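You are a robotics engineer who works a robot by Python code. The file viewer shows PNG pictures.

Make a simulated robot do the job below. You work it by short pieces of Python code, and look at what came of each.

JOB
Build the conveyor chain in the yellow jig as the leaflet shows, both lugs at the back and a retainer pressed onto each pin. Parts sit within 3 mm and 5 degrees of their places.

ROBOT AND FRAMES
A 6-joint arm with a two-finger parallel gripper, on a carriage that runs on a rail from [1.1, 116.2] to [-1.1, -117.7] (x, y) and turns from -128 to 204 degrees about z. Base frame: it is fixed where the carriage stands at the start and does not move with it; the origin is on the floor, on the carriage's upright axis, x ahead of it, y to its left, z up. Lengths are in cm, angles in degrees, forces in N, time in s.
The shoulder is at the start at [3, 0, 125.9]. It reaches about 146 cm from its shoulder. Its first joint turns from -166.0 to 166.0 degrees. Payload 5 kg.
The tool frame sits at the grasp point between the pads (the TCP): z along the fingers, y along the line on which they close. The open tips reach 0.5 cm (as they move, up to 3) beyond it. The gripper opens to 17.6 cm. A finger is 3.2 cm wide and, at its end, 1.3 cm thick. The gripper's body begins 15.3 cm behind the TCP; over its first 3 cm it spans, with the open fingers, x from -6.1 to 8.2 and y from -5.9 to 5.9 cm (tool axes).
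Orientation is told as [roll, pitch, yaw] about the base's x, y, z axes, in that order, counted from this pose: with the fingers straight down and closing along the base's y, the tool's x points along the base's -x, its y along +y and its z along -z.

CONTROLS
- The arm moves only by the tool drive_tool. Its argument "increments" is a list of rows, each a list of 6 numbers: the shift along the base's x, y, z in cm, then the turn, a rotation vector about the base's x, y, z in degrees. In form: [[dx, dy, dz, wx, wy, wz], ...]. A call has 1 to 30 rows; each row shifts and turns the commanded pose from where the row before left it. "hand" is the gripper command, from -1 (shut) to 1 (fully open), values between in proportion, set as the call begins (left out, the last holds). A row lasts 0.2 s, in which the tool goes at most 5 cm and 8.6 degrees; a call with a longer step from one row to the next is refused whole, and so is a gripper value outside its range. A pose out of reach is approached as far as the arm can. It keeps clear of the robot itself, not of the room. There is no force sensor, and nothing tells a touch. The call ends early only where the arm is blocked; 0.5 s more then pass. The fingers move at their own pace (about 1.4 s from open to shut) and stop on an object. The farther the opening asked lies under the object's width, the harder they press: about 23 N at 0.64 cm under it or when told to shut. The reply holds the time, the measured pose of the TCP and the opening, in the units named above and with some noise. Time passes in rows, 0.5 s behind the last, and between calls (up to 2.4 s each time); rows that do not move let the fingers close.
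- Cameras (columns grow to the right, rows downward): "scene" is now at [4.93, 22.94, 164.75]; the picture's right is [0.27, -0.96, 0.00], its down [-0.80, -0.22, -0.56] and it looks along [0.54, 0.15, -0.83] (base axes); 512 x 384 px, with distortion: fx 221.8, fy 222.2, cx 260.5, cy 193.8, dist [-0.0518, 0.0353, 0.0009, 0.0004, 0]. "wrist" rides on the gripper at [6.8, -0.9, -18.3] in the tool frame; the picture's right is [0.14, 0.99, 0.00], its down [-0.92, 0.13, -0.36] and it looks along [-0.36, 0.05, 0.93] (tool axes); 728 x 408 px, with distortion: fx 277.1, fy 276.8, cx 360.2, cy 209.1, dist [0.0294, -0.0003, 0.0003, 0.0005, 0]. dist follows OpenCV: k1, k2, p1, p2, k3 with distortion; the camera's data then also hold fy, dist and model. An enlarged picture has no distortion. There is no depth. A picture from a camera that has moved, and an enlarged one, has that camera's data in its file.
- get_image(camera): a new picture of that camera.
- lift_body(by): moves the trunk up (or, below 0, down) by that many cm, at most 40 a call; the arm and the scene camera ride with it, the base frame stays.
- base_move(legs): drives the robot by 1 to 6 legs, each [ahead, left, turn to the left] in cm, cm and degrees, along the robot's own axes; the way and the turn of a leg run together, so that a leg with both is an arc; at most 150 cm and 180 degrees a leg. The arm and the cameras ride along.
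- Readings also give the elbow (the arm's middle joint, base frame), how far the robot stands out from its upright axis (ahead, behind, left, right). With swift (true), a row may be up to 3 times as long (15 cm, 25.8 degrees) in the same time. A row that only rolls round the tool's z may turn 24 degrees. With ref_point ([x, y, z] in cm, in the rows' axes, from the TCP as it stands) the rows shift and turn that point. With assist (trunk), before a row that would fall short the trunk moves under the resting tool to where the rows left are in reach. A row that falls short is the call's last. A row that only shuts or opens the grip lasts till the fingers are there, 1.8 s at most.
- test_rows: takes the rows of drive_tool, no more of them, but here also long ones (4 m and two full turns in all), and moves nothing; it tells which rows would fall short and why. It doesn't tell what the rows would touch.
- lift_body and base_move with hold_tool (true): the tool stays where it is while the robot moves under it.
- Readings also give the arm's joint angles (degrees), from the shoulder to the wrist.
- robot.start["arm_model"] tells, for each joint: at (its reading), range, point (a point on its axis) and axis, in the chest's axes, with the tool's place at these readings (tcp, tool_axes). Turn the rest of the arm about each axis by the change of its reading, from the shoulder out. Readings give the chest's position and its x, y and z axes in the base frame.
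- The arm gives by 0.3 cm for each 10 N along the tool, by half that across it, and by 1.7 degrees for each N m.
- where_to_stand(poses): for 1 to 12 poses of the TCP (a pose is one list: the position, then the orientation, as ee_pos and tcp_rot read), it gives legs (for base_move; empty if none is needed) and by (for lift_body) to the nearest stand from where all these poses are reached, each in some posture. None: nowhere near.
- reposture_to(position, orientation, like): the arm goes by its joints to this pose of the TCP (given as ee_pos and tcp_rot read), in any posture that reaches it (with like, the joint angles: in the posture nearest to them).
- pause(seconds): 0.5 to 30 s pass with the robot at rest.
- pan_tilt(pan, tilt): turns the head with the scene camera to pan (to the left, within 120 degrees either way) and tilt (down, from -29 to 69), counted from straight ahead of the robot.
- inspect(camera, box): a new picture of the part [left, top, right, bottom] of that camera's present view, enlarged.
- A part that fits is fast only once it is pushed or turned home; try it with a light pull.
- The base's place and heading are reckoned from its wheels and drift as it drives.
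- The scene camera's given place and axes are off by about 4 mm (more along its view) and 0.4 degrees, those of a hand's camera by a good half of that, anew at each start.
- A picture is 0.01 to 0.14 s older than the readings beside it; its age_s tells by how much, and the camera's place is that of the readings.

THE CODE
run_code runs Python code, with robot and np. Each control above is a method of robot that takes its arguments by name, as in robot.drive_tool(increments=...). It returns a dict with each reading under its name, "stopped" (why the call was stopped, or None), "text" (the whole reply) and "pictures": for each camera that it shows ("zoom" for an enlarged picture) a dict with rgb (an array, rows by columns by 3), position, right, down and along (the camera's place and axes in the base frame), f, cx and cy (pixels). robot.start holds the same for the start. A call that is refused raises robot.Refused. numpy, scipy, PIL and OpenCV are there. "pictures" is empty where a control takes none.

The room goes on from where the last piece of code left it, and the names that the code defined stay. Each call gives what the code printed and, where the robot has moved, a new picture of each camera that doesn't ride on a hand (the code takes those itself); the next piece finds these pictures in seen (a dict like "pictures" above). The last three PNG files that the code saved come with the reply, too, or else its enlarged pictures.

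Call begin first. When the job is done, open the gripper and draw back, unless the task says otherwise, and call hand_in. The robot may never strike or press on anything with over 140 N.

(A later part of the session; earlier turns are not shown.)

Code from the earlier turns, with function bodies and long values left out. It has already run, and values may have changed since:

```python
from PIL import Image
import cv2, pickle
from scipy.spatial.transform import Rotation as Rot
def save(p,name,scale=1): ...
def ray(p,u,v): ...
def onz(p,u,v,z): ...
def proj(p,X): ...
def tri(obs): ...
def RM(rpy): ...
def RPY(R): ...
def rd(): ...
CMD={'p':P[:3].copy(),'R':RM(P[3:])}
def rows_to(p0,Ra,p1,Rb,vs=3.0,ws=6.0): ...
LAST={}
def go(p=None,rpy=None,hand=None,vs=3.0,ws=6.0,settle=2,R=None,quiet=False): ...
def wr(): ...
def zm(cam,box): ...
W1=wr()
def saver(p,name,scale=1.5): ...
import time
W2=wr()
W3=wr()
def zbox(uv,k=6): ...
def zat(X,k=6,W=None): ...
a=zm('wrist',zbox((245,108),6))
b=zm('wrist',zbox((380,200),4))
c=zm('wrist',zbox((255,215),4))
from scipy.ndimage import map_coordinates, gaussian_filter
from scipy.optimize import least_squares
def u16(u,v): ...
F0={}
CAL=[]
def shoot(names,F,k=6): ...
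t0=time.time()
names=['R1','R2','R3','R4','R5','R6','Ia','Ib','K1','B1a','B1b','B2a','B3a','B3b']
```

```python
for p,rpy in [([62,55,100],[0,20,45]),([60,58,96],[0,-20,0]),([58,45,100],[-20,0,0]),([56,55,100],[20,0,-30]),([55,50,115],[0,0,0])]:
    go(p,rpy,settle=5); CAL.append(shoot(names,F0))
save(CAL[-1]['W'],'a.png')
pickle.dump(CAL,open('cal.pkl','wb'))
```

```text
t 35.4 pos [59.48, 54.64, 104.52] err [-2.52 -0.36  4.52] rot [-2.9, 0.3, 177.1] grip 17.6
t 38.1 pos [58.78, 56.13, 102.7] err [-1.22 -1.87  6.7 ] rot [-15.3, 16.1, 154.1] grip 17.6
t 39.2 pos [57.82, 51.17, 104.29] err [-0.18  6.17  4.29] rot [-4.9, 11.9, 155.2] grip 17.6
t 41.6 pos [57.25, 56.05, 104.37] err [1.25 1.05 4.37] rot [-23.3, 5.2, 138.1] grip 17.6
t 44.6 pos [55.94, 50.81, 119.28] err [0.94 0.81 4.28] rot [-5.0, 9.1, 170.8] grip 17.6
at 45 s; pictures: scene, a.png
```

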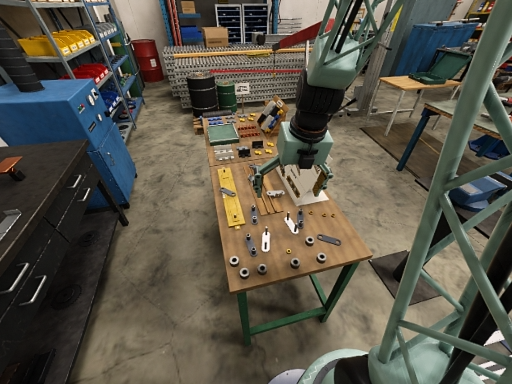

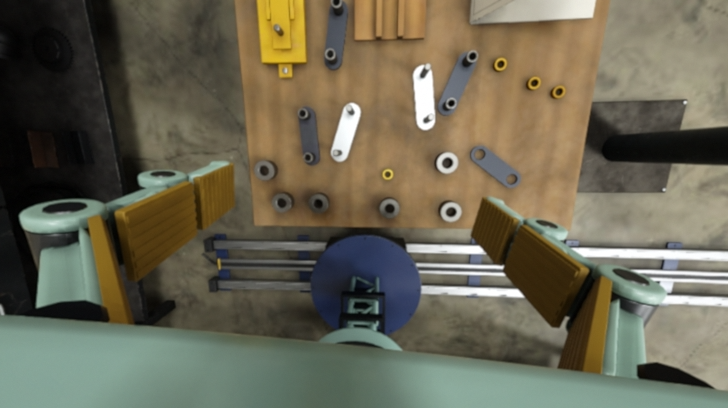

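```python
print(LAST['r']['text'])
for i in range(5): print(i,CAL[i]['r']['text'].replace('\n',' | ')[:330])
ims=[CAL[i]['W']['rgb'] for i in range(4)]
Image.fromarray(np.vstack([np.hstack(ims[:2]),np.hstack(ims[2:])])).save('a.png')
print(CAL[4]['r']['text'])
```

```text
time_s: 44.6
ee_pos: [55.94, 50.81, 119.28]
tcp_rot: [-5.0, 9.1, 170.8]
grip_width: 17.6
joint angles: [6.7, 11.4, 0.0, 134.8, 11.1, 24.9, 172.0]
elbow: [20.62, 52.65, 188.68]
joints allow a turn about the tool's z of: [0.0, -350.0]
trunk travel left (down, up): [-22.6, 12.4]
robot x, y, heading: [0.65, 54.89, -0.8]
stands out: [60.9, 24.7, 84.5, 195.5]
chest position: [0.49, 54.77, 125.87]
chest axes: [[1.0, -0.0086, 0.0], [0.0086, 1.0, 0.0], [0.0, 0.0, 1.0]]
head pan, tilt: [-15.0, 42.0]
0 time_s: 23.9 | ee_pos: [62.06, 47.87, 100.11] | tcp_rot: [-0.1, 0.0, 0.1] | grip_width: 17.6 | joint angles: [6.0, 34.5, 0.0, 128.1, -0.3, 17.4, -6.3] | elbow: [43.83, 49.75, 176.89] | joints allow a turn about the tool's z of: [180.0, -160.0] | trunk travel left (down, up): [-22.6, 12.4] | robot x, y, heading: [0.65, 54.89, -0.
1 time_s: 25.8 | ee_pos: [52.02, 50.27, 95.93] | tcp_rot: [-0.1, 0.0, 0.1] | grip_width: 17.6 | joint angles: [4.9, 35.9, 0.0, 141.0, -1.5, 3.1, -3.9] | elbow: [45.43, 50.92, 175.66] | joints allow a turn about the tool's z of: [190.0, -180.0] | trunk travel left (down, up): [-22.6, 12.4] | robot x, y, heading: [0.65, 54.89, -0.8]
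2 time_s: 29.9 | ee_pos: [60.0, 45.16, 97.11] | tcp_rot: [0.2, -0.1, -90.1] | grip_width: 17.6 | joint angles: [9.2, 36.7, 0.0, 130.5, -0.1, 12.6, 80.5] | elbow: [45.18, 47.5, 175.21] | joints allow a turn about the tool's z of: [90.0, -250.0] | trunk travel left (down, up): [-22.6, 12.4] | robot x, y, heading: [0.65, 54.89, -0.8]
3 time_s: 32.8 | ee_pos: [59.88, 54.75, 108.07] | tcp_rot: [-0.2, 0.1, -140.0] | grip_width: 17.6 | joint angles: [-0.5, 26.1, 0.0, 129.2, 0.4, 24.7, 139.6] | elbow: [35.88, 54.79, 182.23] | joints allow a turn about the tool's z of: [30.0, -310.0] | trunk travel left (down, up): [-22.6, 12.4] | robot x, y, heading: [0.65, 54.89, 
4 time_s: 34.8 | ee_pos: [59.34, 54.83, 104.42] | tcp_rot: [-2.2, 0.4, 179.0] | grip_width: 17.6 | joint angles: [0.7, 29.1, 0.0, 131.3, 6.5, 19.4, 173.6] | elbow: [39.15, 53.99, 180.63] | out of reach, approached as far as the arm can: row 8 (row 8: joint 6 at its end (1 is at the shoulder); short by 0.5 cm and 7.0 degrees) | joi
time_s: 34.8
ee_pos: [59.34, 54.83, 104.42]
tcp_rot: [-2.2, 0.4, 179.0]
grip_width: 17.6
joint angles: [0.7, 29.1, 0.0, 131.3, 6.5, 19.4, 173.6]
elbow: [39.15, 53.99, 180.63]
out of reach, approached as far as the arm can: row 8 (row 8: joint 6 at its end (1 is at the shoulder); short by 0.5 cm and 7.0 degrees)
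joints allow a turn about the tool's z of: [0.0, -340.0]
trunk travel left (down, up): [-22.6, 12.4]
robot x, y, heading: [0.65, 54.89, -0.8]
stands out: [67.6, 24.7, 84.5, 195.5]
chest position: [0.49, 54.76, 125.87]
chest axes: [[1.0, -0.0086, 0.0001], [0.0086, 1.0, 0.0001], [-0.0001, -0.0001, 1.0]]
head pan, tilt: [-15.0, 42.0]
at 45 s; pictures: a.png
```

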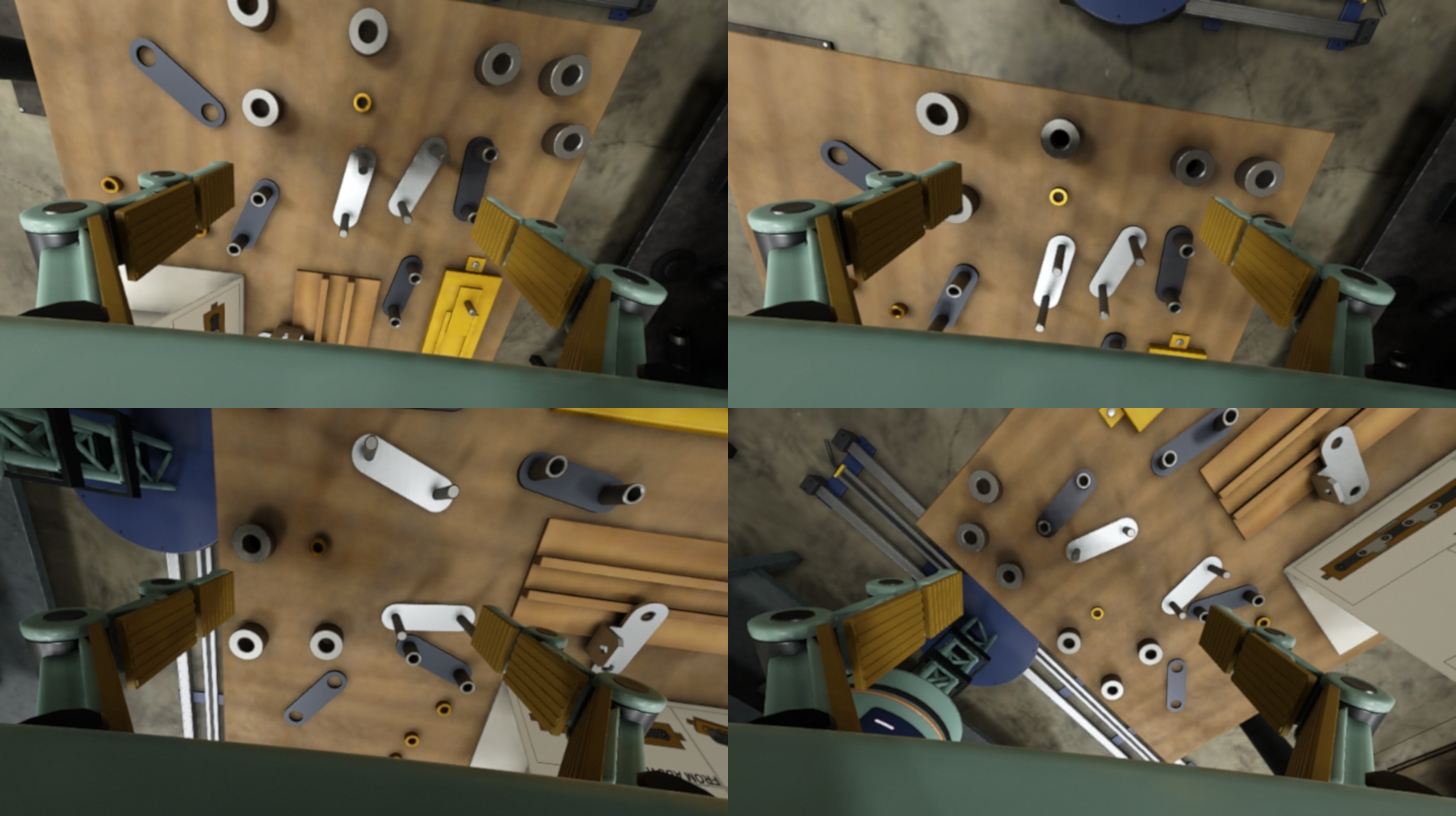

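```python
def toolpose(W):
    # nominal tool pose from camera data
    Rc=np.c_[W['right'],W['down'],W['along']]
    return W['position']-Rc@RTC.T@PTC, Rc@RTC.T
rr=[c['r'] for c in CAL]
Rs=[RM(c['r']['tcp_rot']).T@np.c_[c['W']['right'],c['W']['down'],c['W']['along']] for c in CAL]
RTC=Rot.from_matrix(Rs).mean().as_matrix()
Ps=[RM(c['r']['tcp_rot']).T@(c['W']['position']-c['r']['ee_pos']) for c in CAL]
print(np.array(Ps)); PTC=np.median(Ps,0)
W=CAL[1]['W']; p,R=toolpose(W)
for y in(-8.8,8.8):
    for x in(-1.6,1.6): print(x,y,proj(W,p+R@np.array([x,y,0.5])))
print('P1b top',tri([(W3,*u16(549,373)),(W,1040-728,326)]))
print('B1a top',tri([(W3,*u16(413,317)),(W,953-728,291)]))
print('P2b top',tri([(W3,*u16(651,351)),(W,1105-728,316),(CAL[2]['W'],452,491-408)]))
print('R2 top',tri([(W3,*u16(588,49)),(W,1059-728,138),(CAL[2]['W'],251,540-408)]))
print('K1 top',tri([(W3,*u16(579,163)),(W,1058-728,196),(CAL[2]['W'],317,545-408)]))
```

```text
[[  6.81  -0.81 -18.31]
 [  6.77  -1.11 -18.18]
 [  6.65  -0.83 -18.24]
 [  6.83  -1.06 -18.34]
 [  6.71  -0.84 -18.23]
 [  6.73  -0.78 -18.21]
 [  6.62  -1.05 -18.23]
 [  6.88  -0.89 -18.31]
 [  6.75  -0.99 -18.13]
 [  6.84  -0.93 -18.47]]
-1.6 -8.8 [[235.61 207.79]]
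1.6 -8.8 [[234.48 164.23]]
-1.6 8.8 [[472.63 238.07]]
1.6 8.8 [[485.5  198.23]]
P1b top (array([69.73, 47.05, 89.35]), [0.01, 0.01])
B1a top (array([67.29, 36.8 , 88.03]), [0.0, 0.0])
P2b top (array([66.59, 54.02, 90.08]), [0.17, 0.04, 0.2])
R2 top (array([48.86, 47.02, 86.56]), [0.19, 0.23, 0.43])
K1 top (array([55.26, 47.36, 85.22]), [0.18, 0.17, 0.35])
at 45 s; pictures: none, as the robot has not moved
```

```python
PTC=np.array([6.77,-0.9,-18.28])
for W,cm in [(W1,[97,52,119]),(W2,[95,58,100]),(W3,[62,48,100]),(CAL[1]['W'],[52,50,96]),(CAL[2]['W'],[60,45,97]),(CAL[3]['W'],[60,55,108])]:
    p,R=toolpose(W); print(p-cm,RPY(R))
def sync():
    W=wr(); p,R=toolpose(W); CMD['p']=p; CMD['R']=R; CMD['e']=RPY(R); return p,RPY(R)
def go(p=None,rpy=None,hand=None,vs=3.0,ws=6.0,settle=2,quiet=False):
    p=CMD['p'].copy() if p is None else np.array(p,float)
    e0=CMD['e']; e1=e0.copy() if rpy is None else np.array(rpy,float)
    n=int(max(1,np.ceil(np.linalg.norm(p-CMD['p'])/vs-1e-9),np.ceil(np.linalg.norm(e1-e0)/ws-1e-9)))
    rows=[];Rp=CMD['R']
    for i in range(1,n+1):
        Rn=RM(e0+(e1-e0)*i/n)
        rows.append(list(map(float,np.r_[(p-CMD['p'])/n,Rot.from_matrix(Rn@Rp.T).as_rotvec(degrees=True)]))); Rp=Rn
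    rows+=[[0]*6]*settle
    while rows:
        ch=rows[:30]; rows=rows[30:]
        kw={} if hand is None else {'hand':float(hand)}
        r=robot.drive_tool(increments=ch,**kw); LAST['r']=r
        if r['stopped'] or 'out of reach' in r['text'] or 'short' in r['text']:
            print('STOPPED',r['text']); print(sync()); raise RuntimeError('stopped')
    CMD['p']=p;CMD['R']=Rp;CMD['e']=e1
    if not quiet: print('t',r['time_s'],'cmd',p,'err',np.array(r['ee_pos'])-p,'rot',r['tcp_rot'],'grip',r['grip_width'],'j5',r['joint angles'][5])
    return r
print(sync()); CMD['e'][2]-=360
go([62,52,119],[0,0,-150],settle=4)
print(sync())
go([62,52,115],[0,0,0],settle=4)
W=wr(); p,R=toolpose(W); print(p,RPY(R)); save(W,'a.png',1.6)
```

```text
[ 0.06 -0.09 -0.03] [  0.03 -35.13 -89.99]
[ 0.25 -0.13  0.04] [-0.08  0.06  0.09]
[ 0.04 -0.03  0.15] [-0.08 -0.08  0.09]
[ 0.02  0.05 -0.17] [-0.1  -0.01  0.06]
[0.04 0.05 0.07] [  0.11  -0.05 -90.09]
[-0.16 -0.09  0.13] [  -0.19    0.14 -139.96]
(array([ 55.98,  50.82, 119.48]), array([ -4.99,   9.09, 170.74]))
t 46.8 cmd [ 62.  52. 119.] err [ 0.28  0.24 -0.2 ] rot [1.4, -0.4, -150.3] grip 17.6 j5 38.7
(array([ 62.16,  52.2 , 118.93]), array([   1.36,   -0.39, -150.51]))
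t 52.9 cmd [ 62.  52. 115.] err [-0.14 -0.04 -0.04] rot [0.0, 0.2, 0.2] grip 17.6 j5 34.6
[ 62.    51.85 115.06] [-0.04  0.08  0.23]
at 53 s; pictures: scene, a.png
```

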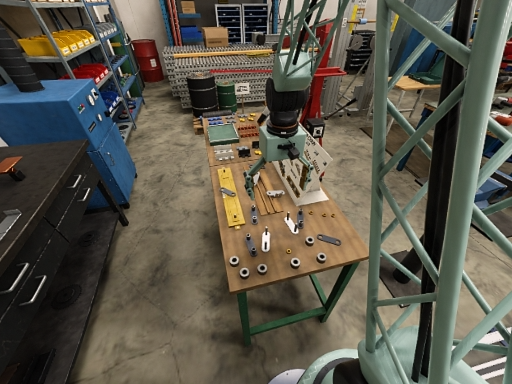

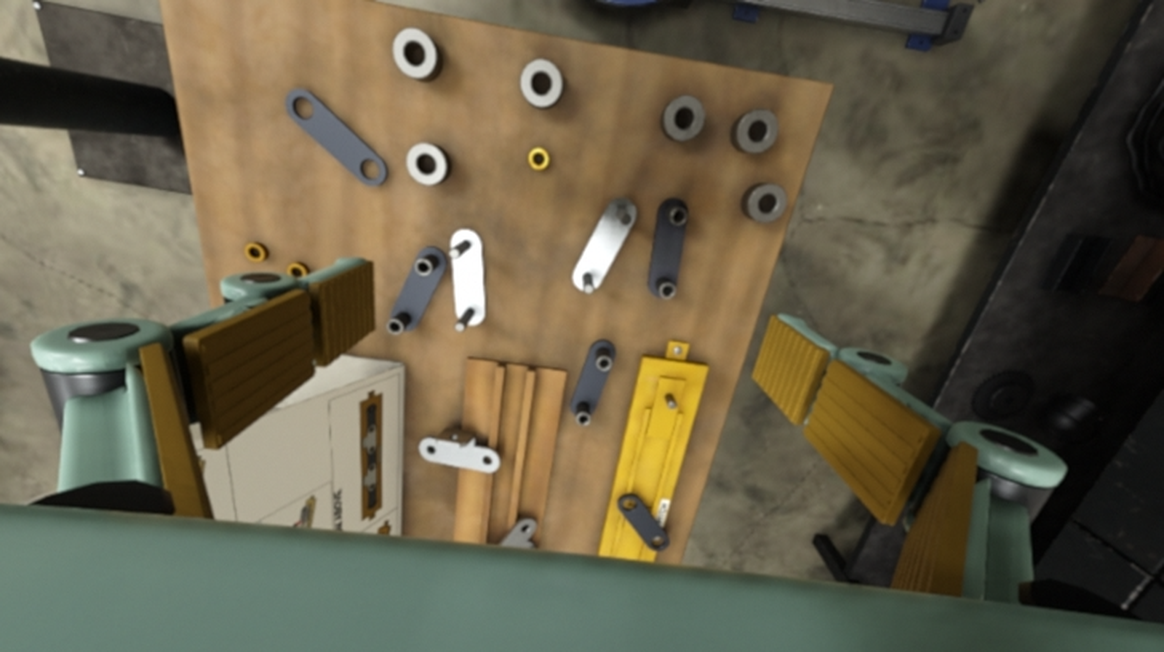

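```python
def samp(p,X,img=None):
    uv=proj(p,X); img=p['rgb'].astype(np.float32) if img is None else img
    return np.stack([map_coordinates(img[...,c],[uv[:,1],uv[:,0]],order=1,mode='nearest') for c in range(3)],-1)
def rect(p,c,hx=2.5,hy=None,res=0.0125,gamma=1.0):
    hy=hy or hx
    xs=np.arange(-hx,hx,res)+res/2; ys=np.arange(-hy,hy,res)+res/2
    Xg,Yg=np.meshgrid(xs+c[0],ys+c[1],indexing='ij')   # rows: +x down ; cols: +y right
    X=np.c_[Xg.ravel(),Yg.ravel(),np.full(Xg.size,c[2])]
    uv=proj(p,X).astype(np.float32).reshape(len(xs),len(ys),2)
    im=cv2.remap(p['rgb'],uv[...,0],uv[...,1],cv2.INTER_CUBIC)
    if gamma!=1: im=(255*(im/255.)**gamma).astype(np.uint8)
    return im
def mont(ims,nc):
    h=max(i.shape[0] for i in ims);w=max(i.shape[1] for i in ims); nr=-(-len(ims)//nc)
    M=np.zeros((h*nr,w*nc,3),np.uint8)
    for k,i in enumerate(ims): M[k//nc*h:k//nc*h+i.shape[0],k%nc*w:k%nc*w+i.shape[1]]=i
    return M
def sv(a,n='a.png'): Image.fromarray(a).save(n)
D=CAL[0]
sv(mont([rect(D['z'][n],F0[n]) for n in ['R6','R2','Ib','K1','B1a','P1b']],3))
ims=[]
for D in CAL:
    for n in ['R2','R3','R6','Ia','Ib','K1','B2a','B3a','B3b']:
        ims.append(rect(D['z'][n],F0[n],res=0.04) if n in D['z'] else np.zeros((125,125,3),np.uint8))
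sv(mont(ims,9),'b.png')
```

```text
at 53 s; pictures: a.png, b.png
```

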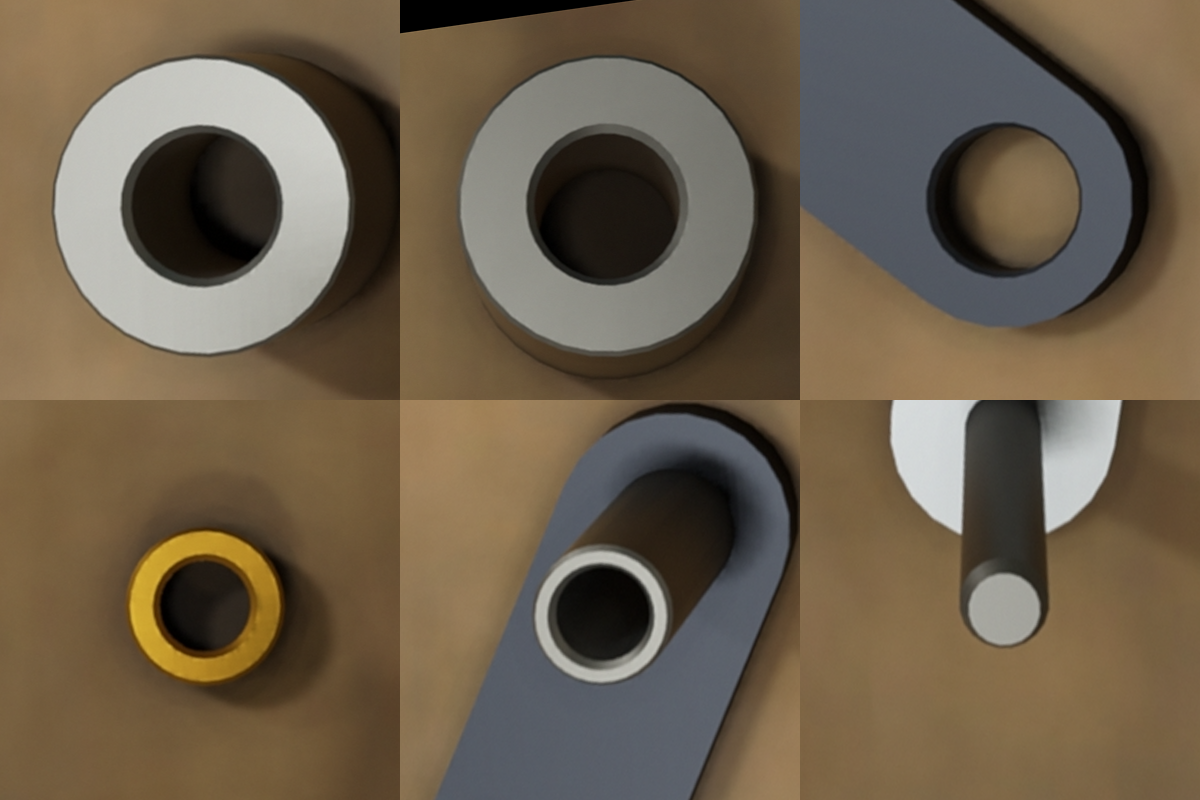

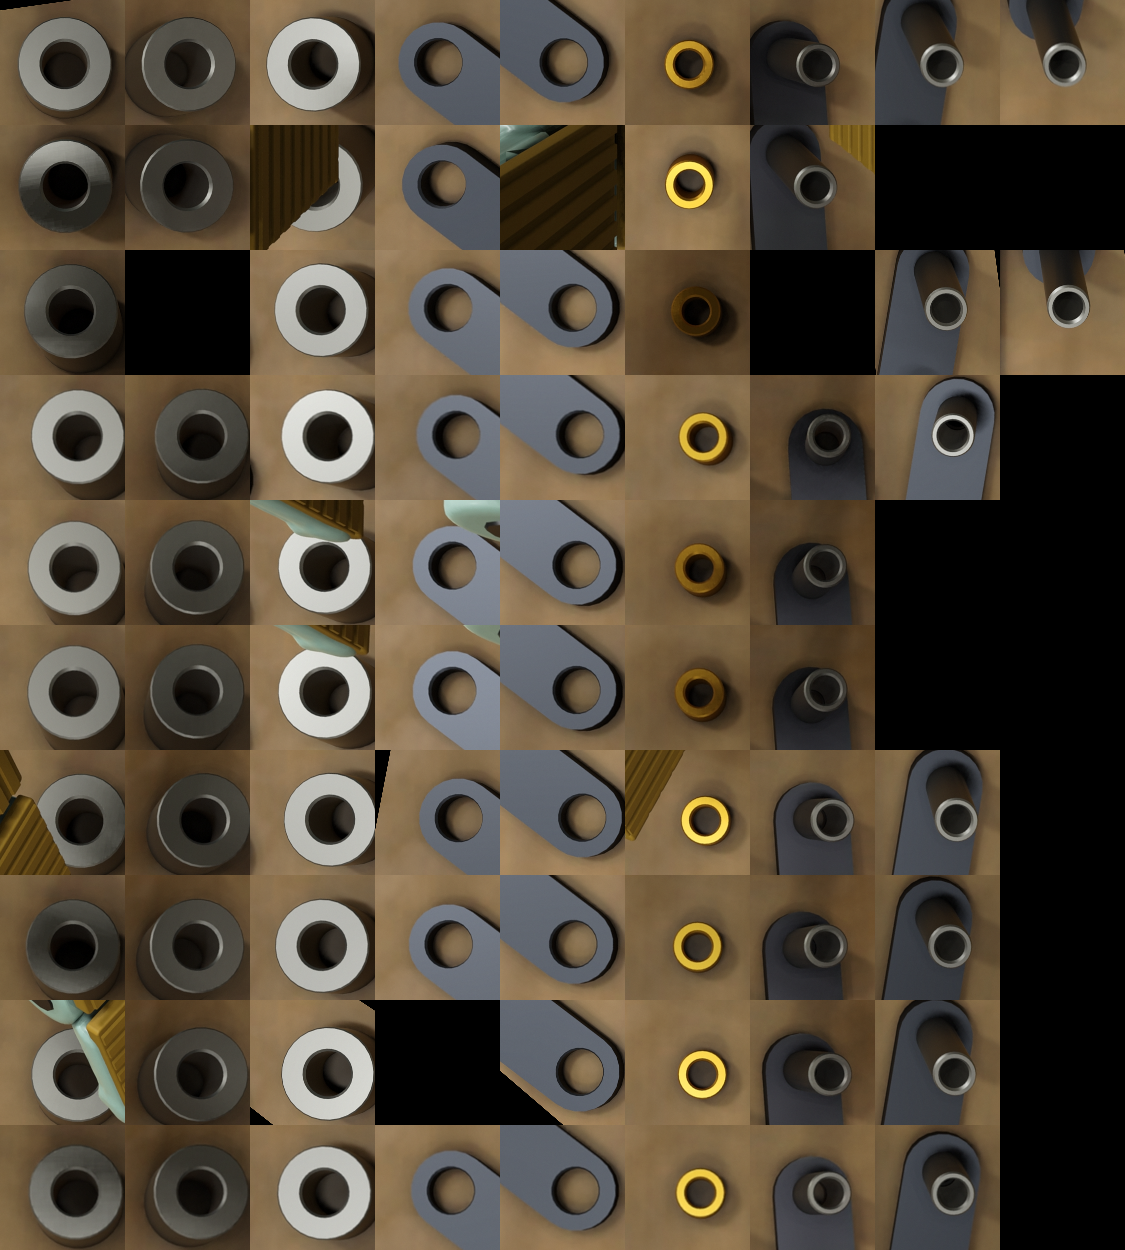

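```python
def fitc(p,c,radii,search=0.8,res=0.0125,ang=None,band=0.045,Rm=None,coarse=True):
    """fit concentric horizontal circles at height c[2]; returns centre, rms, inlier frac"""
    c=np.array(c,float); rmax=max(radii); h=rmax+search+0.2
    im=rect(p,c,h,res=res).astype(np.float32); im=np.sqrt(im+4)
    im=cv2.GaussianBlur(im,(0,0),1.0)
    gx=cv2.Sobel(im,cv2.CV_32F,0,1,ksize=3)/8; gy=cv2.Sobel(im,cv2.CV_32F,1,0,ksize=3)/8
    th=np.radians(np.arange(0,360,4.)) if ang is None else np.radians(np.arange(ang[0],ang[1],3.))
    n=np.c_[np.cos(th),np.sin(th)]; n0=h/res-.5
    off=np.zeros(2)
    if coarse:
        s=np.arange(-int(search/res),int(search/res)+1); acc=np.zeros((len(s),len(s)))
        for r in radii:
            for k in range(len(th)):
                i=int(round(n0+r*n[k,0]/res)); j=int(round(n0+r*n[k,1]/res))
                sl=(slice(i+s[0],i+s[-1]+1),slice(j+s[0],j+s[-1]+1))
                g=np.linalg.norm(gx[sl]*n[k,0]+gy[sl]*n[k,1],axis=-1); acc+=np.sqrt(np.minimum(g,1.0))
        acc=gaussian_filter(acc,1); i,j=np.unravel_index(acc.argmax(),acc.shape); off=np.array([s[i],s[j]])*res
    for it in range(2):
        pts=[];ids=[]
        t=np.arange(-band,band+1e-9,res/3)
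        for q,r in enumerate(radii):
            P=off+n[:,None,:]*(r+t)[None,:,None]; ii=P[...,0]/res+n0; jj=P[...,1]/res+n0
            g=np.sqrt(sum((map_coordinates(gx[...,ch],[ii,jj],order=1)*n[:,:1]+map_coordinates(gy[...,ch],[ii,jj],order=1)*n[:,1:])**2 for ch in range(3)))
            m=g.argmax(1); ok=(m>0)&(m<len(t)-1)&(g.max(1)>0.06)
            pts.append(P[np.arange(len(th)),m][ok]); ids+=[q]*ok.sum()
        pts=np.vstack(pts); ids=np.array(ids,int)
        if len(pts)<8: return c,9,0,radii
        rad=np.array(radii)
        f=lambda x: np.r_[np.linalg.norm(pts-x[:2],axis=1)-rad[ids]*x[2],(x[2]-1)*(0.3 if ang is None else 5)]
        so=least_squares(f,np.r_[off,1.],loss='cauchy',f_scale=0.008); off=so.x[:2]
    e=so.fun[:-1]; inl=np.abs(e)<0.02
    return c+np.r_[off,0],float(np.sqrt(np.mean(e[inl]**2))),inl.sum()/(len(th)*len(radii)),so.x[2]
RAD={'R':[1.0,1.83],'I':[0.96],'K':[0.62,0.93],'B':[0.66,0.79],'P':[0.45],'G':[0.45]}
OBS=[]
for i,D in enumerate(CAL):
    s=''
    for n,z in D['z'].items():
        if n[0] in 'PG' or n[:2]=='B1': continue
        c,rms,fr,sc=fitc(z,F0[n],RAD[n[0]],search=0.9)
        s+=f' {n}:{fr:.2f}/{np.mean(sc):.3f}'
        if fr>0.62: OBS.append((i,n,proj(z,c)[0],z))
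    print(i,s)
print(len(OBS))
```

```text
0  R2:1.00/1.004 R3:0.90/1.001 R4:0.93/1.002 R5:0.91/1.003 R6:1.00/1.006 Ia:0.99/1.012 Ib:0.82/1.008 K1:0.61/1.011 K2:0.69/1.012 B2a:0.92/1.019 B3a:0.64/1.008 B3b:0.72/1.005
1  R1:1.00/1.000 R2:0.78/1.004 R3:0.64/0.995 R4:0.84/0.994 R5:0.23/1.000 R6:0.53/0.995 Ia:0.98/1.003 Ib:0.27/1.002 K1:0.89/1.007 B2a:0.85/1.014
2  R1:1.00/1.001 R2:0.75/1.000 R6:1.00/0.999 Ia:1.00/1.004 Ib:0.81/1.002 K1:0.46/0.998 B3a:0.91/1.025 B3b:0.87/1.019
3  R1:0.86/1.003 R2:1.00/1.001 R3:0.75/1.001 R4:0.86/1.001 R5:0.92/1.004 R6:0.96/1.000 Ia:1.00/0.996 Ib:0.99/1.002 K1:0.94/1.013 B2a:0.88/1.025 B3a:0.52/1.005
4  R1:0.56/0.997 R2:0.96/0.998 R3:0.67/1.001 R4:0.79/1.001 R5:0.77/0.998 R6:0.91/0.998 Ia:1.00/0.999 Ib:1.00/1.001 K1:0.56/1.007 B2a:0.93/1.019
5  R1:0.42/0.996 R2:0.98/0.998 R3:0.69/1.001 R4:0.83/1.003 R5:0.87/0.999 R6:0.92/0.998 Ia:1.00/0.999 Ib:1.00/1.001 K1:0.59/0.999 B2a:0.94/1.020
6  R1:0.87/0.999 R2:0.73/0.999 R3:0.59/1.001 R4:0.91/1.000 R5:0.86/0.999 R6:1.00/1.000 Ia:1.00/1.003 Ib:0.87/1.003 K1:0.98/1.014 B2a:0.73/1.024 B3a:0.72/1.020
7  R1:0.26/1.003 R2:0.60/1.002 R3:0.84/0.999 R4:0.91/1.005 R5:0.82/1.000 R6:1.00/1.003 Ia:1.00/1.005 Ib:0.99/1.006 K1:0.99/1.015 B2a:0.90/1.025 B3a:0.78/1.026
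8  R1:1.00/0.998 R2:0.68/0.999 R3:0.84/0.997 R4:0.86/1.003 R5:0.84/1.003 R6:1.00/1.000 Ib:0.91/1.004 K1:0.99/1.012 B2a:0.82/1.012 B3a:0.77/1.013
9  R1:0.99/1.005 R2:0.89/1.007 R3:0.74/1.004 R4:0.87/1.002 R5:0.86/1.004 R6:1.00/1.006 Ia:1.00/1.005 Ib:1.00/1.004 K1:1.00/1.024 B2a:0.57/1.018 B3a:0.57/1.003
89
at 53 s; pictures: none, as the robot has not moved
```

```python
def corr(p,x,d=None):
    """x: mount correction (cam frame) [dt(3), rotvec deg(3)], d: per-view world correction"""
    q=dict(p); Rc=np.c_[p['right'],p['down'],p['along']]
    U,_,Vt=np.linalg.svd(Rc); Rc=U@Vt
    pos=p['position']+Rc@x[:3]; Rc=Rc@Rot.from_rotvec(x[3:6],degrees=True).as_matrix()
    if d is not None: pos=pos+d[:3]; Rc=Rot.from_rotvec(d[3:],degrees=True).as_matrix()@Rc
    q['position']=pos;q['right'],q['down'],q['along']=Rc.T
    return q
def BA(OBS,nv,F0,fs=False):
    nm=sorted({o[1] for o in OBS})
    def f(v,full=False):
        x=v[:6]; k=v[6]; d=v[7:7+6*nv].reshape(nv,6); X=v[7+6*nv:].reshape(-1,3)
        e=[]
        for i,n,uv,z in OBS:
            q=corr(z,x,d[i]); q['f']=z['f']*(1+k)
            e.append((proj(q,X[nm.index(n)])[0]-uv)/0.6)
        e=np.concatenate(e)
        if full: return e*0.6
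        return np.r_[e,(d/np.array([.08,.08,.08,.07,.07,.07])).ravel(),x/np.array([.3,.3,.4,.3,.3,.3]),k/(0.005 if fs else 1e-6)]
    v0=np.r_[np.zeros(7+6*nv),np.concatenate([F0[n] for n in nm])]
    so=least_squares(f,v0,loss='soft_l1',f_scale=2,x_scale=0.01)
    v=so.x; C=np.linalg.inv(so.jac.T@so.jac)
    print('mount',v[:6].round(3),'+-',np.sqrt(np.diag(C))[:6].round(3),'k',v[6],'rms px',np.sqrt(np.mean(f(v,True)**2)))
    return v[:6],v[7:7+6*nv].reshape(nv,6),dict(zip(nm,v[7+6*nv:].reshape(-1,3)))
np.set_printoptions(precision=3,suppress=True,linewidth=160)
MX,dv,FX=BA(OBS,len(CAL),F0,True)
MX,dv,FX=BA(OBS,len(CAL),F0)
print(dv)
for n in FX: print(n,FX[n])
print(np.linalg.norm(FX['Ia']-FX['Ib']),np.linalg.norm(FX['B3a']-FX['B3b']))
```

```text
code20:24: RuntimeWarning: invalid value encountered in sqrt
  print('mount',v[:6].round(3),'+-',np.sqrt(np.diag(C))[:6].round(3),'k',v[6],'rms px',np.sqrt(np.mean(f(v,True)**2)))
mount [ 0.091  0.19  -0.557 -0.058  0.163  0.027] +- [0.04  0.071 0.206 0.047 0.059 0.157] k 0.0004684747785736946 rms px 0.12815697675784338
mount [ 0.09   0.191 -0.542 -0.054  0.166  0.024] +- [0.039 0.071 0.195 0.044 0.058 0.156] k 1.1657311319920996e-10 rms px 0.12838814884291816
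[[ 0.016  0.014 -0.139 -0.027  0.038 -0.01 ]
 [-0.001  0.001  0.017  0.03  -0.006  0.006]
 [-0.005 -0.019 -0.02  -0.004 -0.019  0.037]
 [ 0.037 -0.031 -0.005 -0.064 -0.018 -0.008]
 [ 0.002  0.064  0.049  0.058  0.003 -0.032]
 [ 0.022  0.077  0.034  0.017 -0.015 -0.097]
 [ 0.043 -0.119  0.048 -0.045 -0.004  0.059]
 [-0.035  0.015 -0.057  0.056  0.015  0.018]
 [-0.091 -0.031  0.113 -0.025  0.02  -0.006]
 [ 0.001  0.017 -0.054  0.002 -0.01   0.019]]
B2a [58.725 62.09  88.432]
B3a [75.713 57.408 88.418]
B3b [83.278 56.163 88.413]
Ia [54.305 24.516 85.495]
Ib [58.932 30.615 85.484]
K1 [55.407 47.449 85.903]
K2 [72.667 11.428 77.687]
R1 [48.415 35.663 87.421]
R2 [49.035 47.099 87.435]
R3 [49.963 60.77  87.446]
R4 [50.091 67.924 87.44 ]
R5 [56.324 70.836 87.432]
R6 [57.498 36.817 87.424]
7.655597868555396 7.66648419522202
at 53 s; pictures: none, as the robot has not moved
```

```python
def H(w): return float(np.clip(w/17.6*2-1,-1,1))
def grip(w,n=1):
    r=robot.drive_tool(increments=[[0]*6]*n,hand=H(w)); LAST['r']=r; return r['grip_width']
FG={}
for w in (17.6,11,9,6,4,2,0):
    g=grip(w,3); W=wr()
    FG[w]=(g,W,zm('wrist',[220,130,500,287]) if w>8 else zm('wrist',[290,140,430,219]))
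    print(w,g)
sv(mont([FG[w][1]['rgb'] for w in (11,6,4,0)],2),'a.png')
sv(mont([FG[w][2]['rgb'] for w in (17.6,11,9,6,4,2)],2),'b.png')
```

```text
17.6 17.6
11 11.04
9 9.04
6 6.04
4 4.05
2 2.04
0 0.0
at 61 s; pictures: scene, a.png, b.png
```

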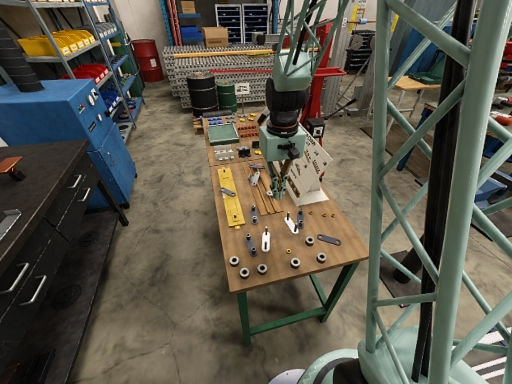

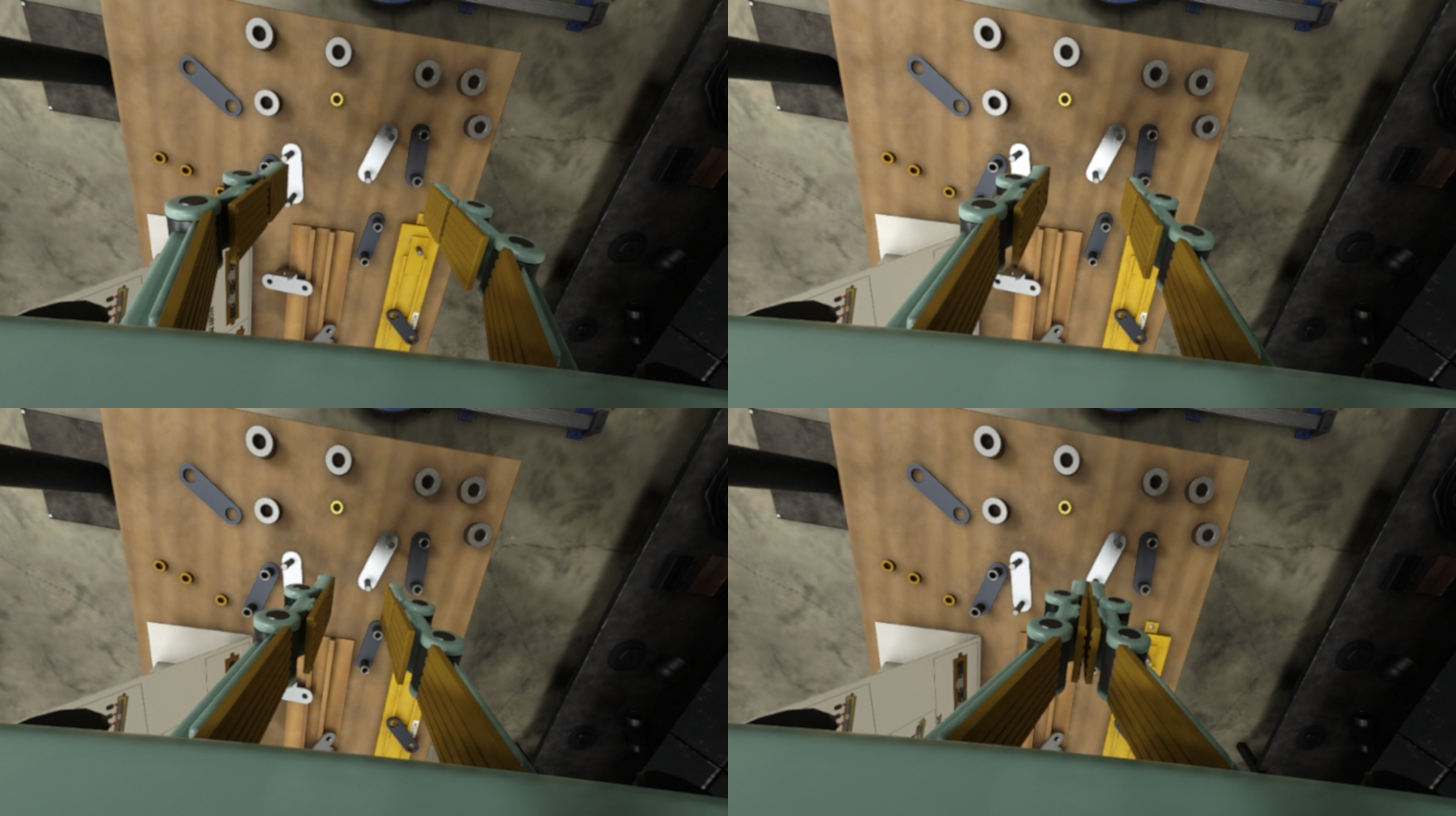

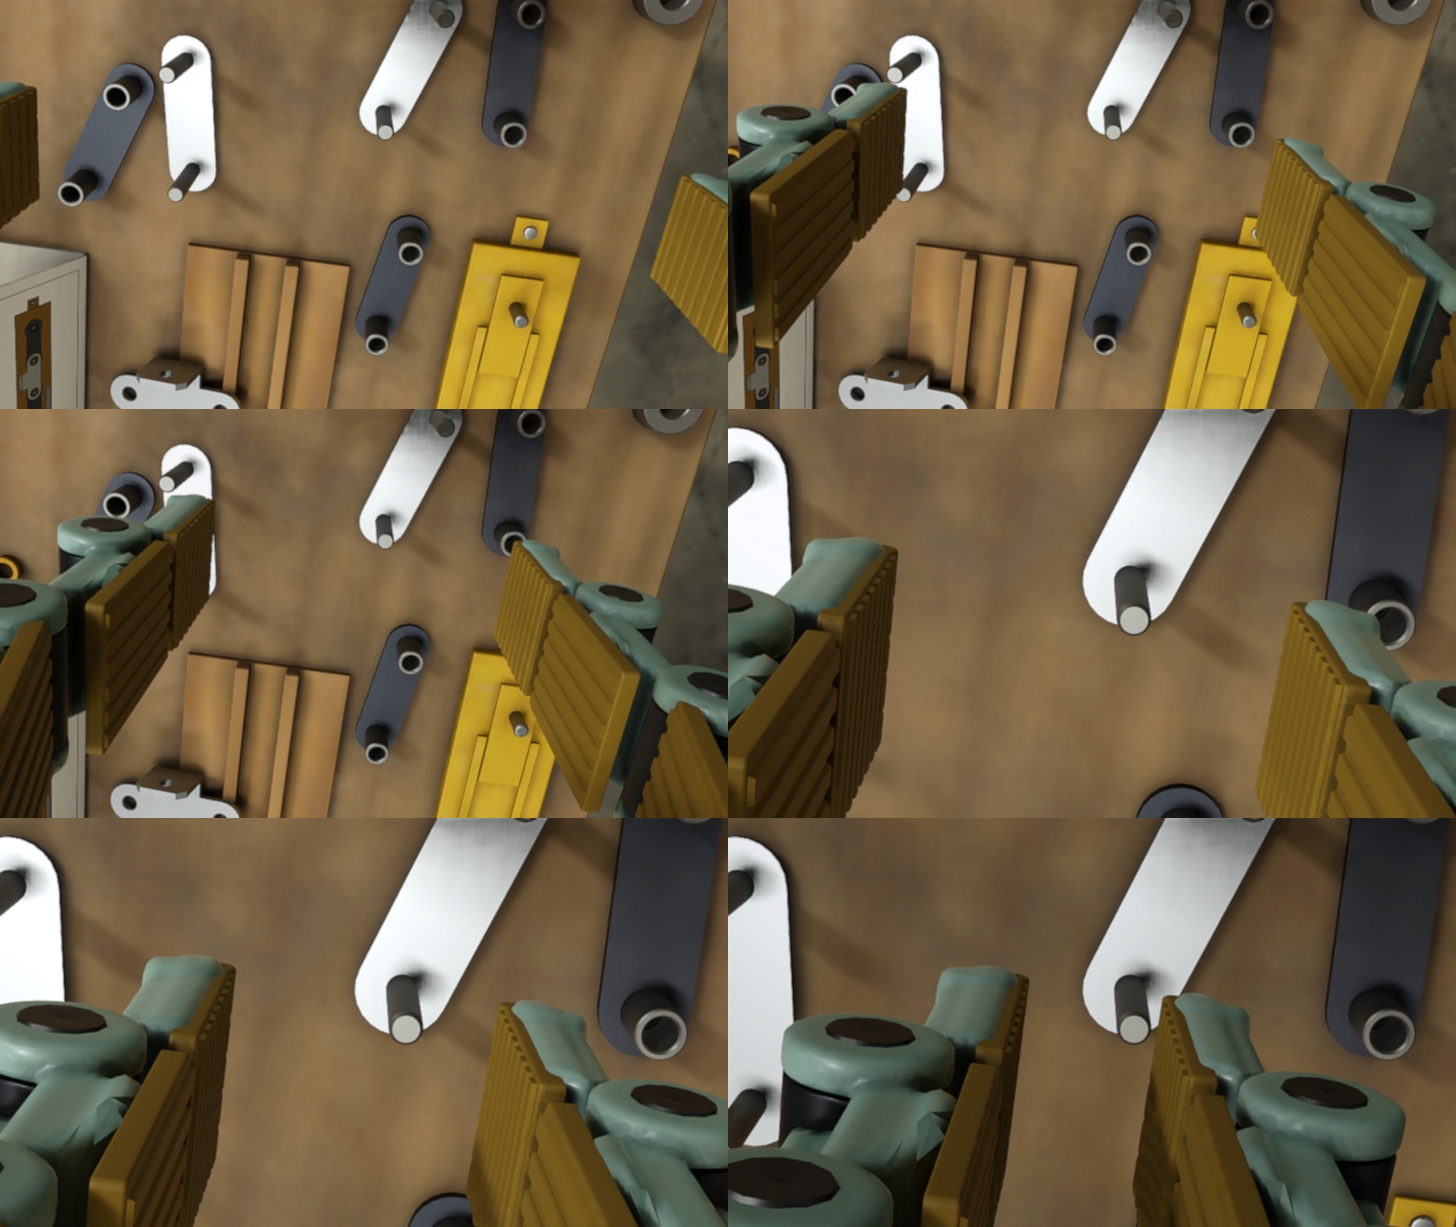

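```python
def intool(p):
    """corrected camera expressed in tool frame"""
    q=dict(p); q['position']=PTC.copy(); q['right'],q['down'],q['along']=RTC.T
    return corr(q,MX)
print(intool(W)['position'])
tips={17.6:((36,88),(681,177)),11:((907-728,89),(1278-728,140)),9:((214,500-409),(514,542-409)),6:((898-728,548-409),(1292-728,603-409)),4:((235,966-818),(501,1003-818)),2:((1029-728,976-818),(1162-728,996-818))}
for w,(a,b) in tips.items():
    q=intool(FG[w][2]); o,d1=ray(q,*a); _,d2=ray(q,*b); d1/=d1[2]; d2/=d2[2]
    t=FG[w][0]/(d2[1]-d1[1]); t2=(1.55-o[0])/((d1[0]+d2[0])/2)
    print(w,'by width',o+t*d1,o+t*d2,'| by x',o+t2*d1,o+t2*d2)
```

```text
[  6.801  -0.814 -18.854]
17.6 by width [ 1.616 -8.778  0.04 ] [1.57  8.822 0.04 ] | by x [ 1.573 -8.844  0.196] [1.527 8.902 0.196]
11 by width [ 1.638 -5.473  1.947] [1.631 5.567 1.947] | by x [ 1.554 -5.549  2.288] [1.546 5.672 2.288]
9 by width [ 1.651 -4.513  2.232] [1.624 4.527 2.232] | by x [ 1.564 -4.575  2.589] [1.536 4.618 2.589]
6 by width [ 1.659 -2.993  2.47 ] [1.644 3.047 2.47 ] | by x [ 1.557 -3.035  2.89 ] [1.543 3.123 2.89 ]
4 by width [ 1.692 -2.001  2.326] [1.684 2.049 2.326] | by x [ 1.554 -2.033  2.899] [1.546 2.127 2.899]
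2 by width [ 1.65  -1.003  2.442] [1.623 1.037 2.442] | by x [ 1.564 -1.006  2.797] [1.536 1.068 2.797]
at 61 s; pictures: none, as the robot has not moved
```

```python
def C(p): return corr(p,MX)
def look(X,k=6,W=None):
    W=W or C(wr()); return C(zm('wrist',zbox(proj(W,X)[0],k)))
go([85,62,108],[0,0,0],hand=1)
go([98,65,101],[0,0,0],settle=5)
WA=C(wr())
pts={'peg0':[79.6,66,88],'pk0':[89,66,87],'mid':[100,66,87],'pk1':[108,66,87],'peg1':[117.5,66,88],'L2':[91,42,87],'L1':[105.5,49.5,87],'I3':[117,45.5,87]}
VA={n:look(X,4,WA) for n,X in pts.items() if n!='peg0'}
sv(mont([VA[n]['rgb'] for n in ('pk0','mid','pk1','peg1')],2),'a.png')
go([105,53,103],[0,0,0],settle=5)
WB=C(wr())
VB={n:look(X,4,WB) for n,X in pts.items() if n not in('peg0',)}
sv(mont([VB[n]['rgb'] for n in ('L2','L1','I3','mid')],2),'b.png')
```

```text
t 63.7 cmd [ 85.  62. 108.] err [-0.06 -0.11 -0.4 ] rot [-0.1, 0.2, 0.1] grip 17.53 j5 43.9
t 65.9 cmd [ 98.  65. 101.] err [ 0.   -0.08 -0.08] rot [-0.1, 0.0, 0.1] grip 17.53 j5 51.6
t 68.0 cmd [105.  53. 103.] err [-0.06 -0.2   0.1 ] rot [-0.1, 0.0, 0.1] grip 17.53 j5 60.9
at 68 s; pictures: scene, a.png, b.png
```

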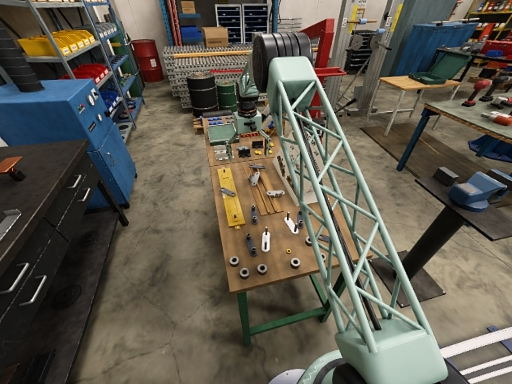

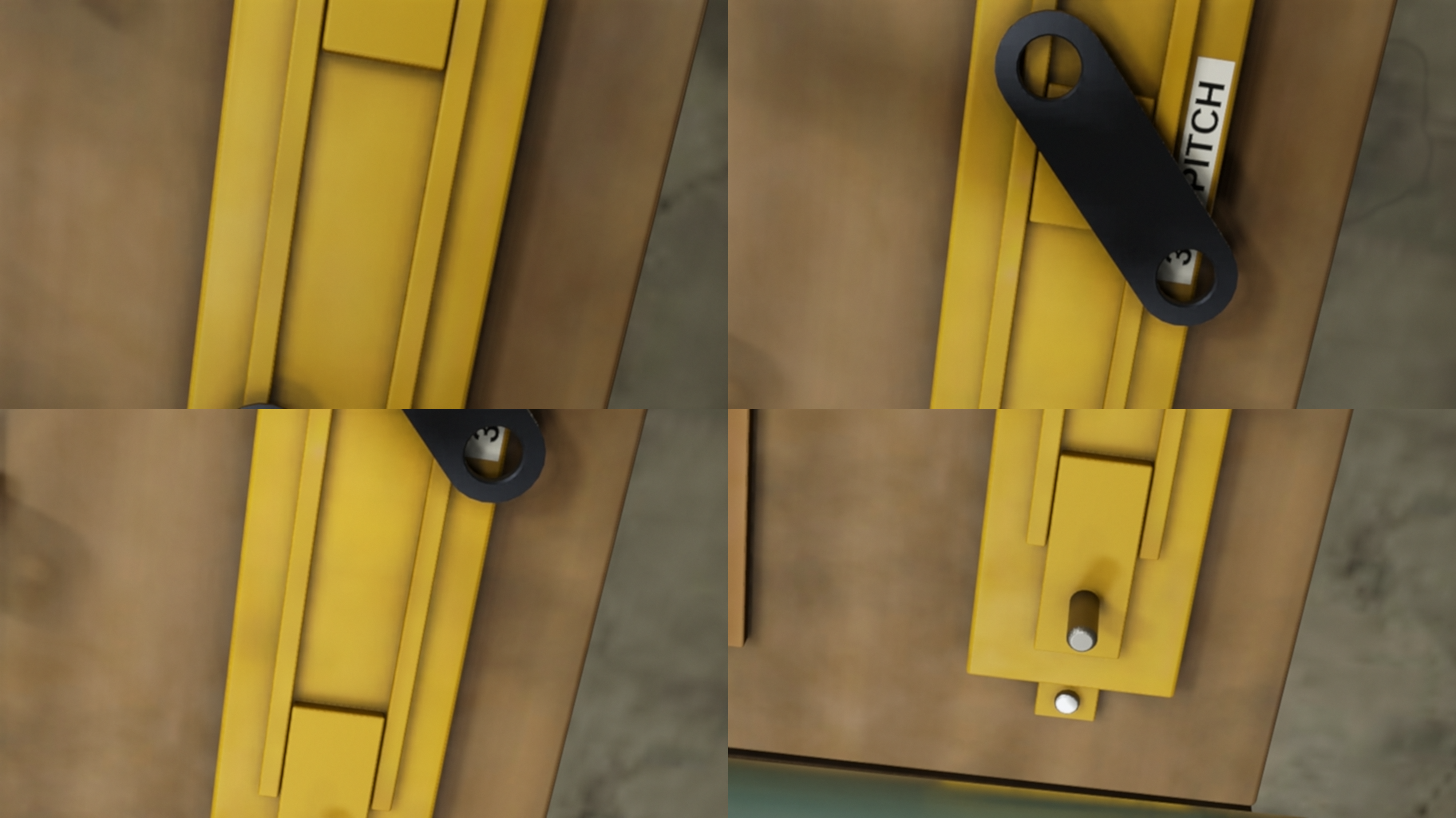

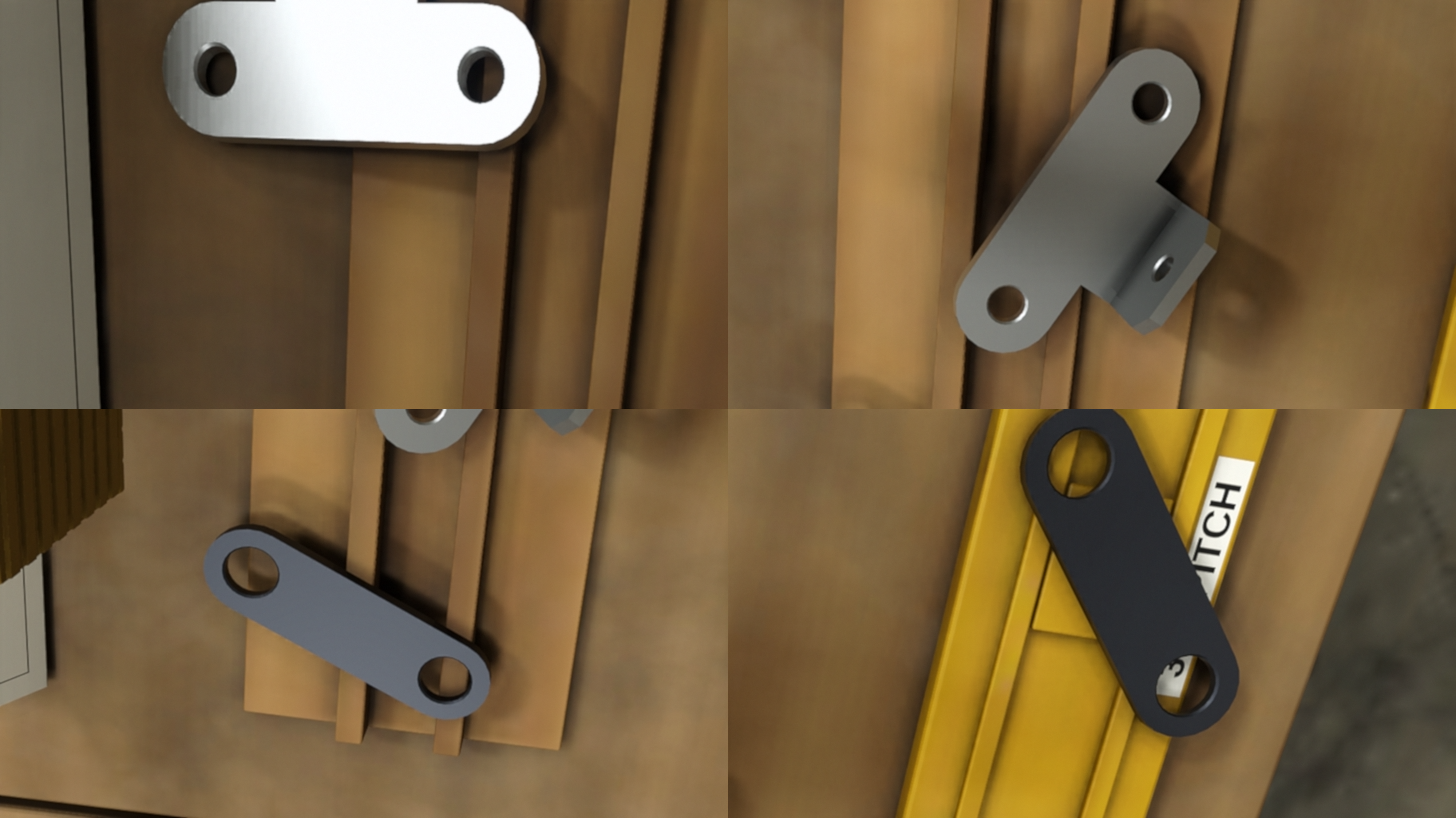

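```python
def BA(OBS,nv,F0,pairs):
    nm=sorted({o[1] for o in OBS})
    def f(v,full=False):
        x=v[:6]; d=v[6:6+6*nv].reshape(nv,6); X=v[6+6*nv:].reshape(-1,3)
        e=np.concatenate([(proj(corr(z,x,d[i]),X[nm.index(n)])[0]-uv)/0.3 for i,n,uv,z in OBS])
        if full: return e*0.3
        s=[(np.linalg.norm(X[nm.index(a)]-X[nm.index(b)])-7.62)/0.004 for a,b in pairs]
        return np.r_[e,(d/np.array([.07,.07,.08,.05,.05,.05])).ravel(),x/np.array([.25,.25,.35,.25,.25,.25]),s]
    v0=np.r_[np.zeros(6+6*nv),np.concatenate([F0[n] for n in nm])]
    so=least_squares(f,v0,x_scale=0.01); v=so.x
    print('mount',v[:6],'rms px',np.sqrt(np.mean(f(v,True)**2)))
    return v[:6],v[6:6+6*nv].reshape(nv,6),dict(zip(nm,v[6+6*nv:].reshape(-1,3)))
MXold=MX.copy()
MX2,dv,FX=BA([o for o in OBS if o[1]!='K2'],len(CAL),F0,[('Ia','Ib'),('B3a','B3b')])
print(dv)
for n in FX: print(n,FX[n])
go([83,65,101],[0,0,0],settle=5)
WC=C(wr()); VC={n:look(pts[n],4,WC) for n in ('peg0','pk0','mid','L2')}
go([88,64,103],[0,0,-30])
go([97,60,101],[0,-10,-90],settle=5)
WD=C(wr()); VD={n:look(pts[n],4,WD) for n in pts}
sv(mont([VC[n]['rgb'] for n in VC],2),'a.png')
sv(mont([VD[n]['rgb'] for n in VD],2),'b.png')
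```

```text
mount [ 0.1    0.19  -0.481 -0.055  0.161  0.03 ] rms px 0.12182827593500951
[[ 0.014  0.019 -0.125 -0.025  0.048 -0.006]
 [ 0.023 -0.003  0.046  0.034 -0.013  0.018]
 [-0.02   0.001  0.004 -0.006 -0.022  0.041]
 [ 0.033 -0.034 -0.019 -0.069 -0.009 -0.009]
 [-0.004  0.056  0.053  0.063 -0.002 -0.038]
 [ 0.014  0.075  0.036  0.015 -0.02  -0.102]
 [ 0.053 -0.126  0.056 -0.045  0.007  0.06 ]
 [-0.032  0.02  -0.058  0.062  0.013  0.017]
 [-0.084 -0.036  0.116 -0.029  0.014 -0.005]
 [ 0.004  0.027 -0.109  0.002 -0.016  0.021]]
B2a [58.726 62.055 88.493]
B3a [75.66  57.389 88.47 ]
B3b [83.177 56.143 88.49 ]
Ia [54.32  24.624 85.585]
Ib [58.929 30.692 85.563]
K1 [55.419 47.465 85.979]
R1 [48.452 35.723 87.497]
R2 [49.069 47.116 87.506]
R3 [49.994 60.74  87.51 ]
R4 [50.121 67.872 87.502]
R5 [56.333 70.773 87.493]
R6 [57.501 36.872 87.498]
t 70.9 cmd [ 83.  65. 101.] err [ 0.1  -0.15 -0.02] rot [-0.1, 0.0, 0.1] grip 17.53 j5 36.7
t 72.4 cmd [ 88.  64. 103.] err [ 0.1  -0.09 -0.02] rot [-0.1, 0.4, -29.8] grip 17.53 j5 43.3
t 75.7 cmd [ 97.  60. 101.] err [ 0.14 -0.14 -0.14] rot [-0.2, -10.0, -89.6] grip 17.53 j5 52.4
at 76 s; pictures: scene, a.png, b.png
```

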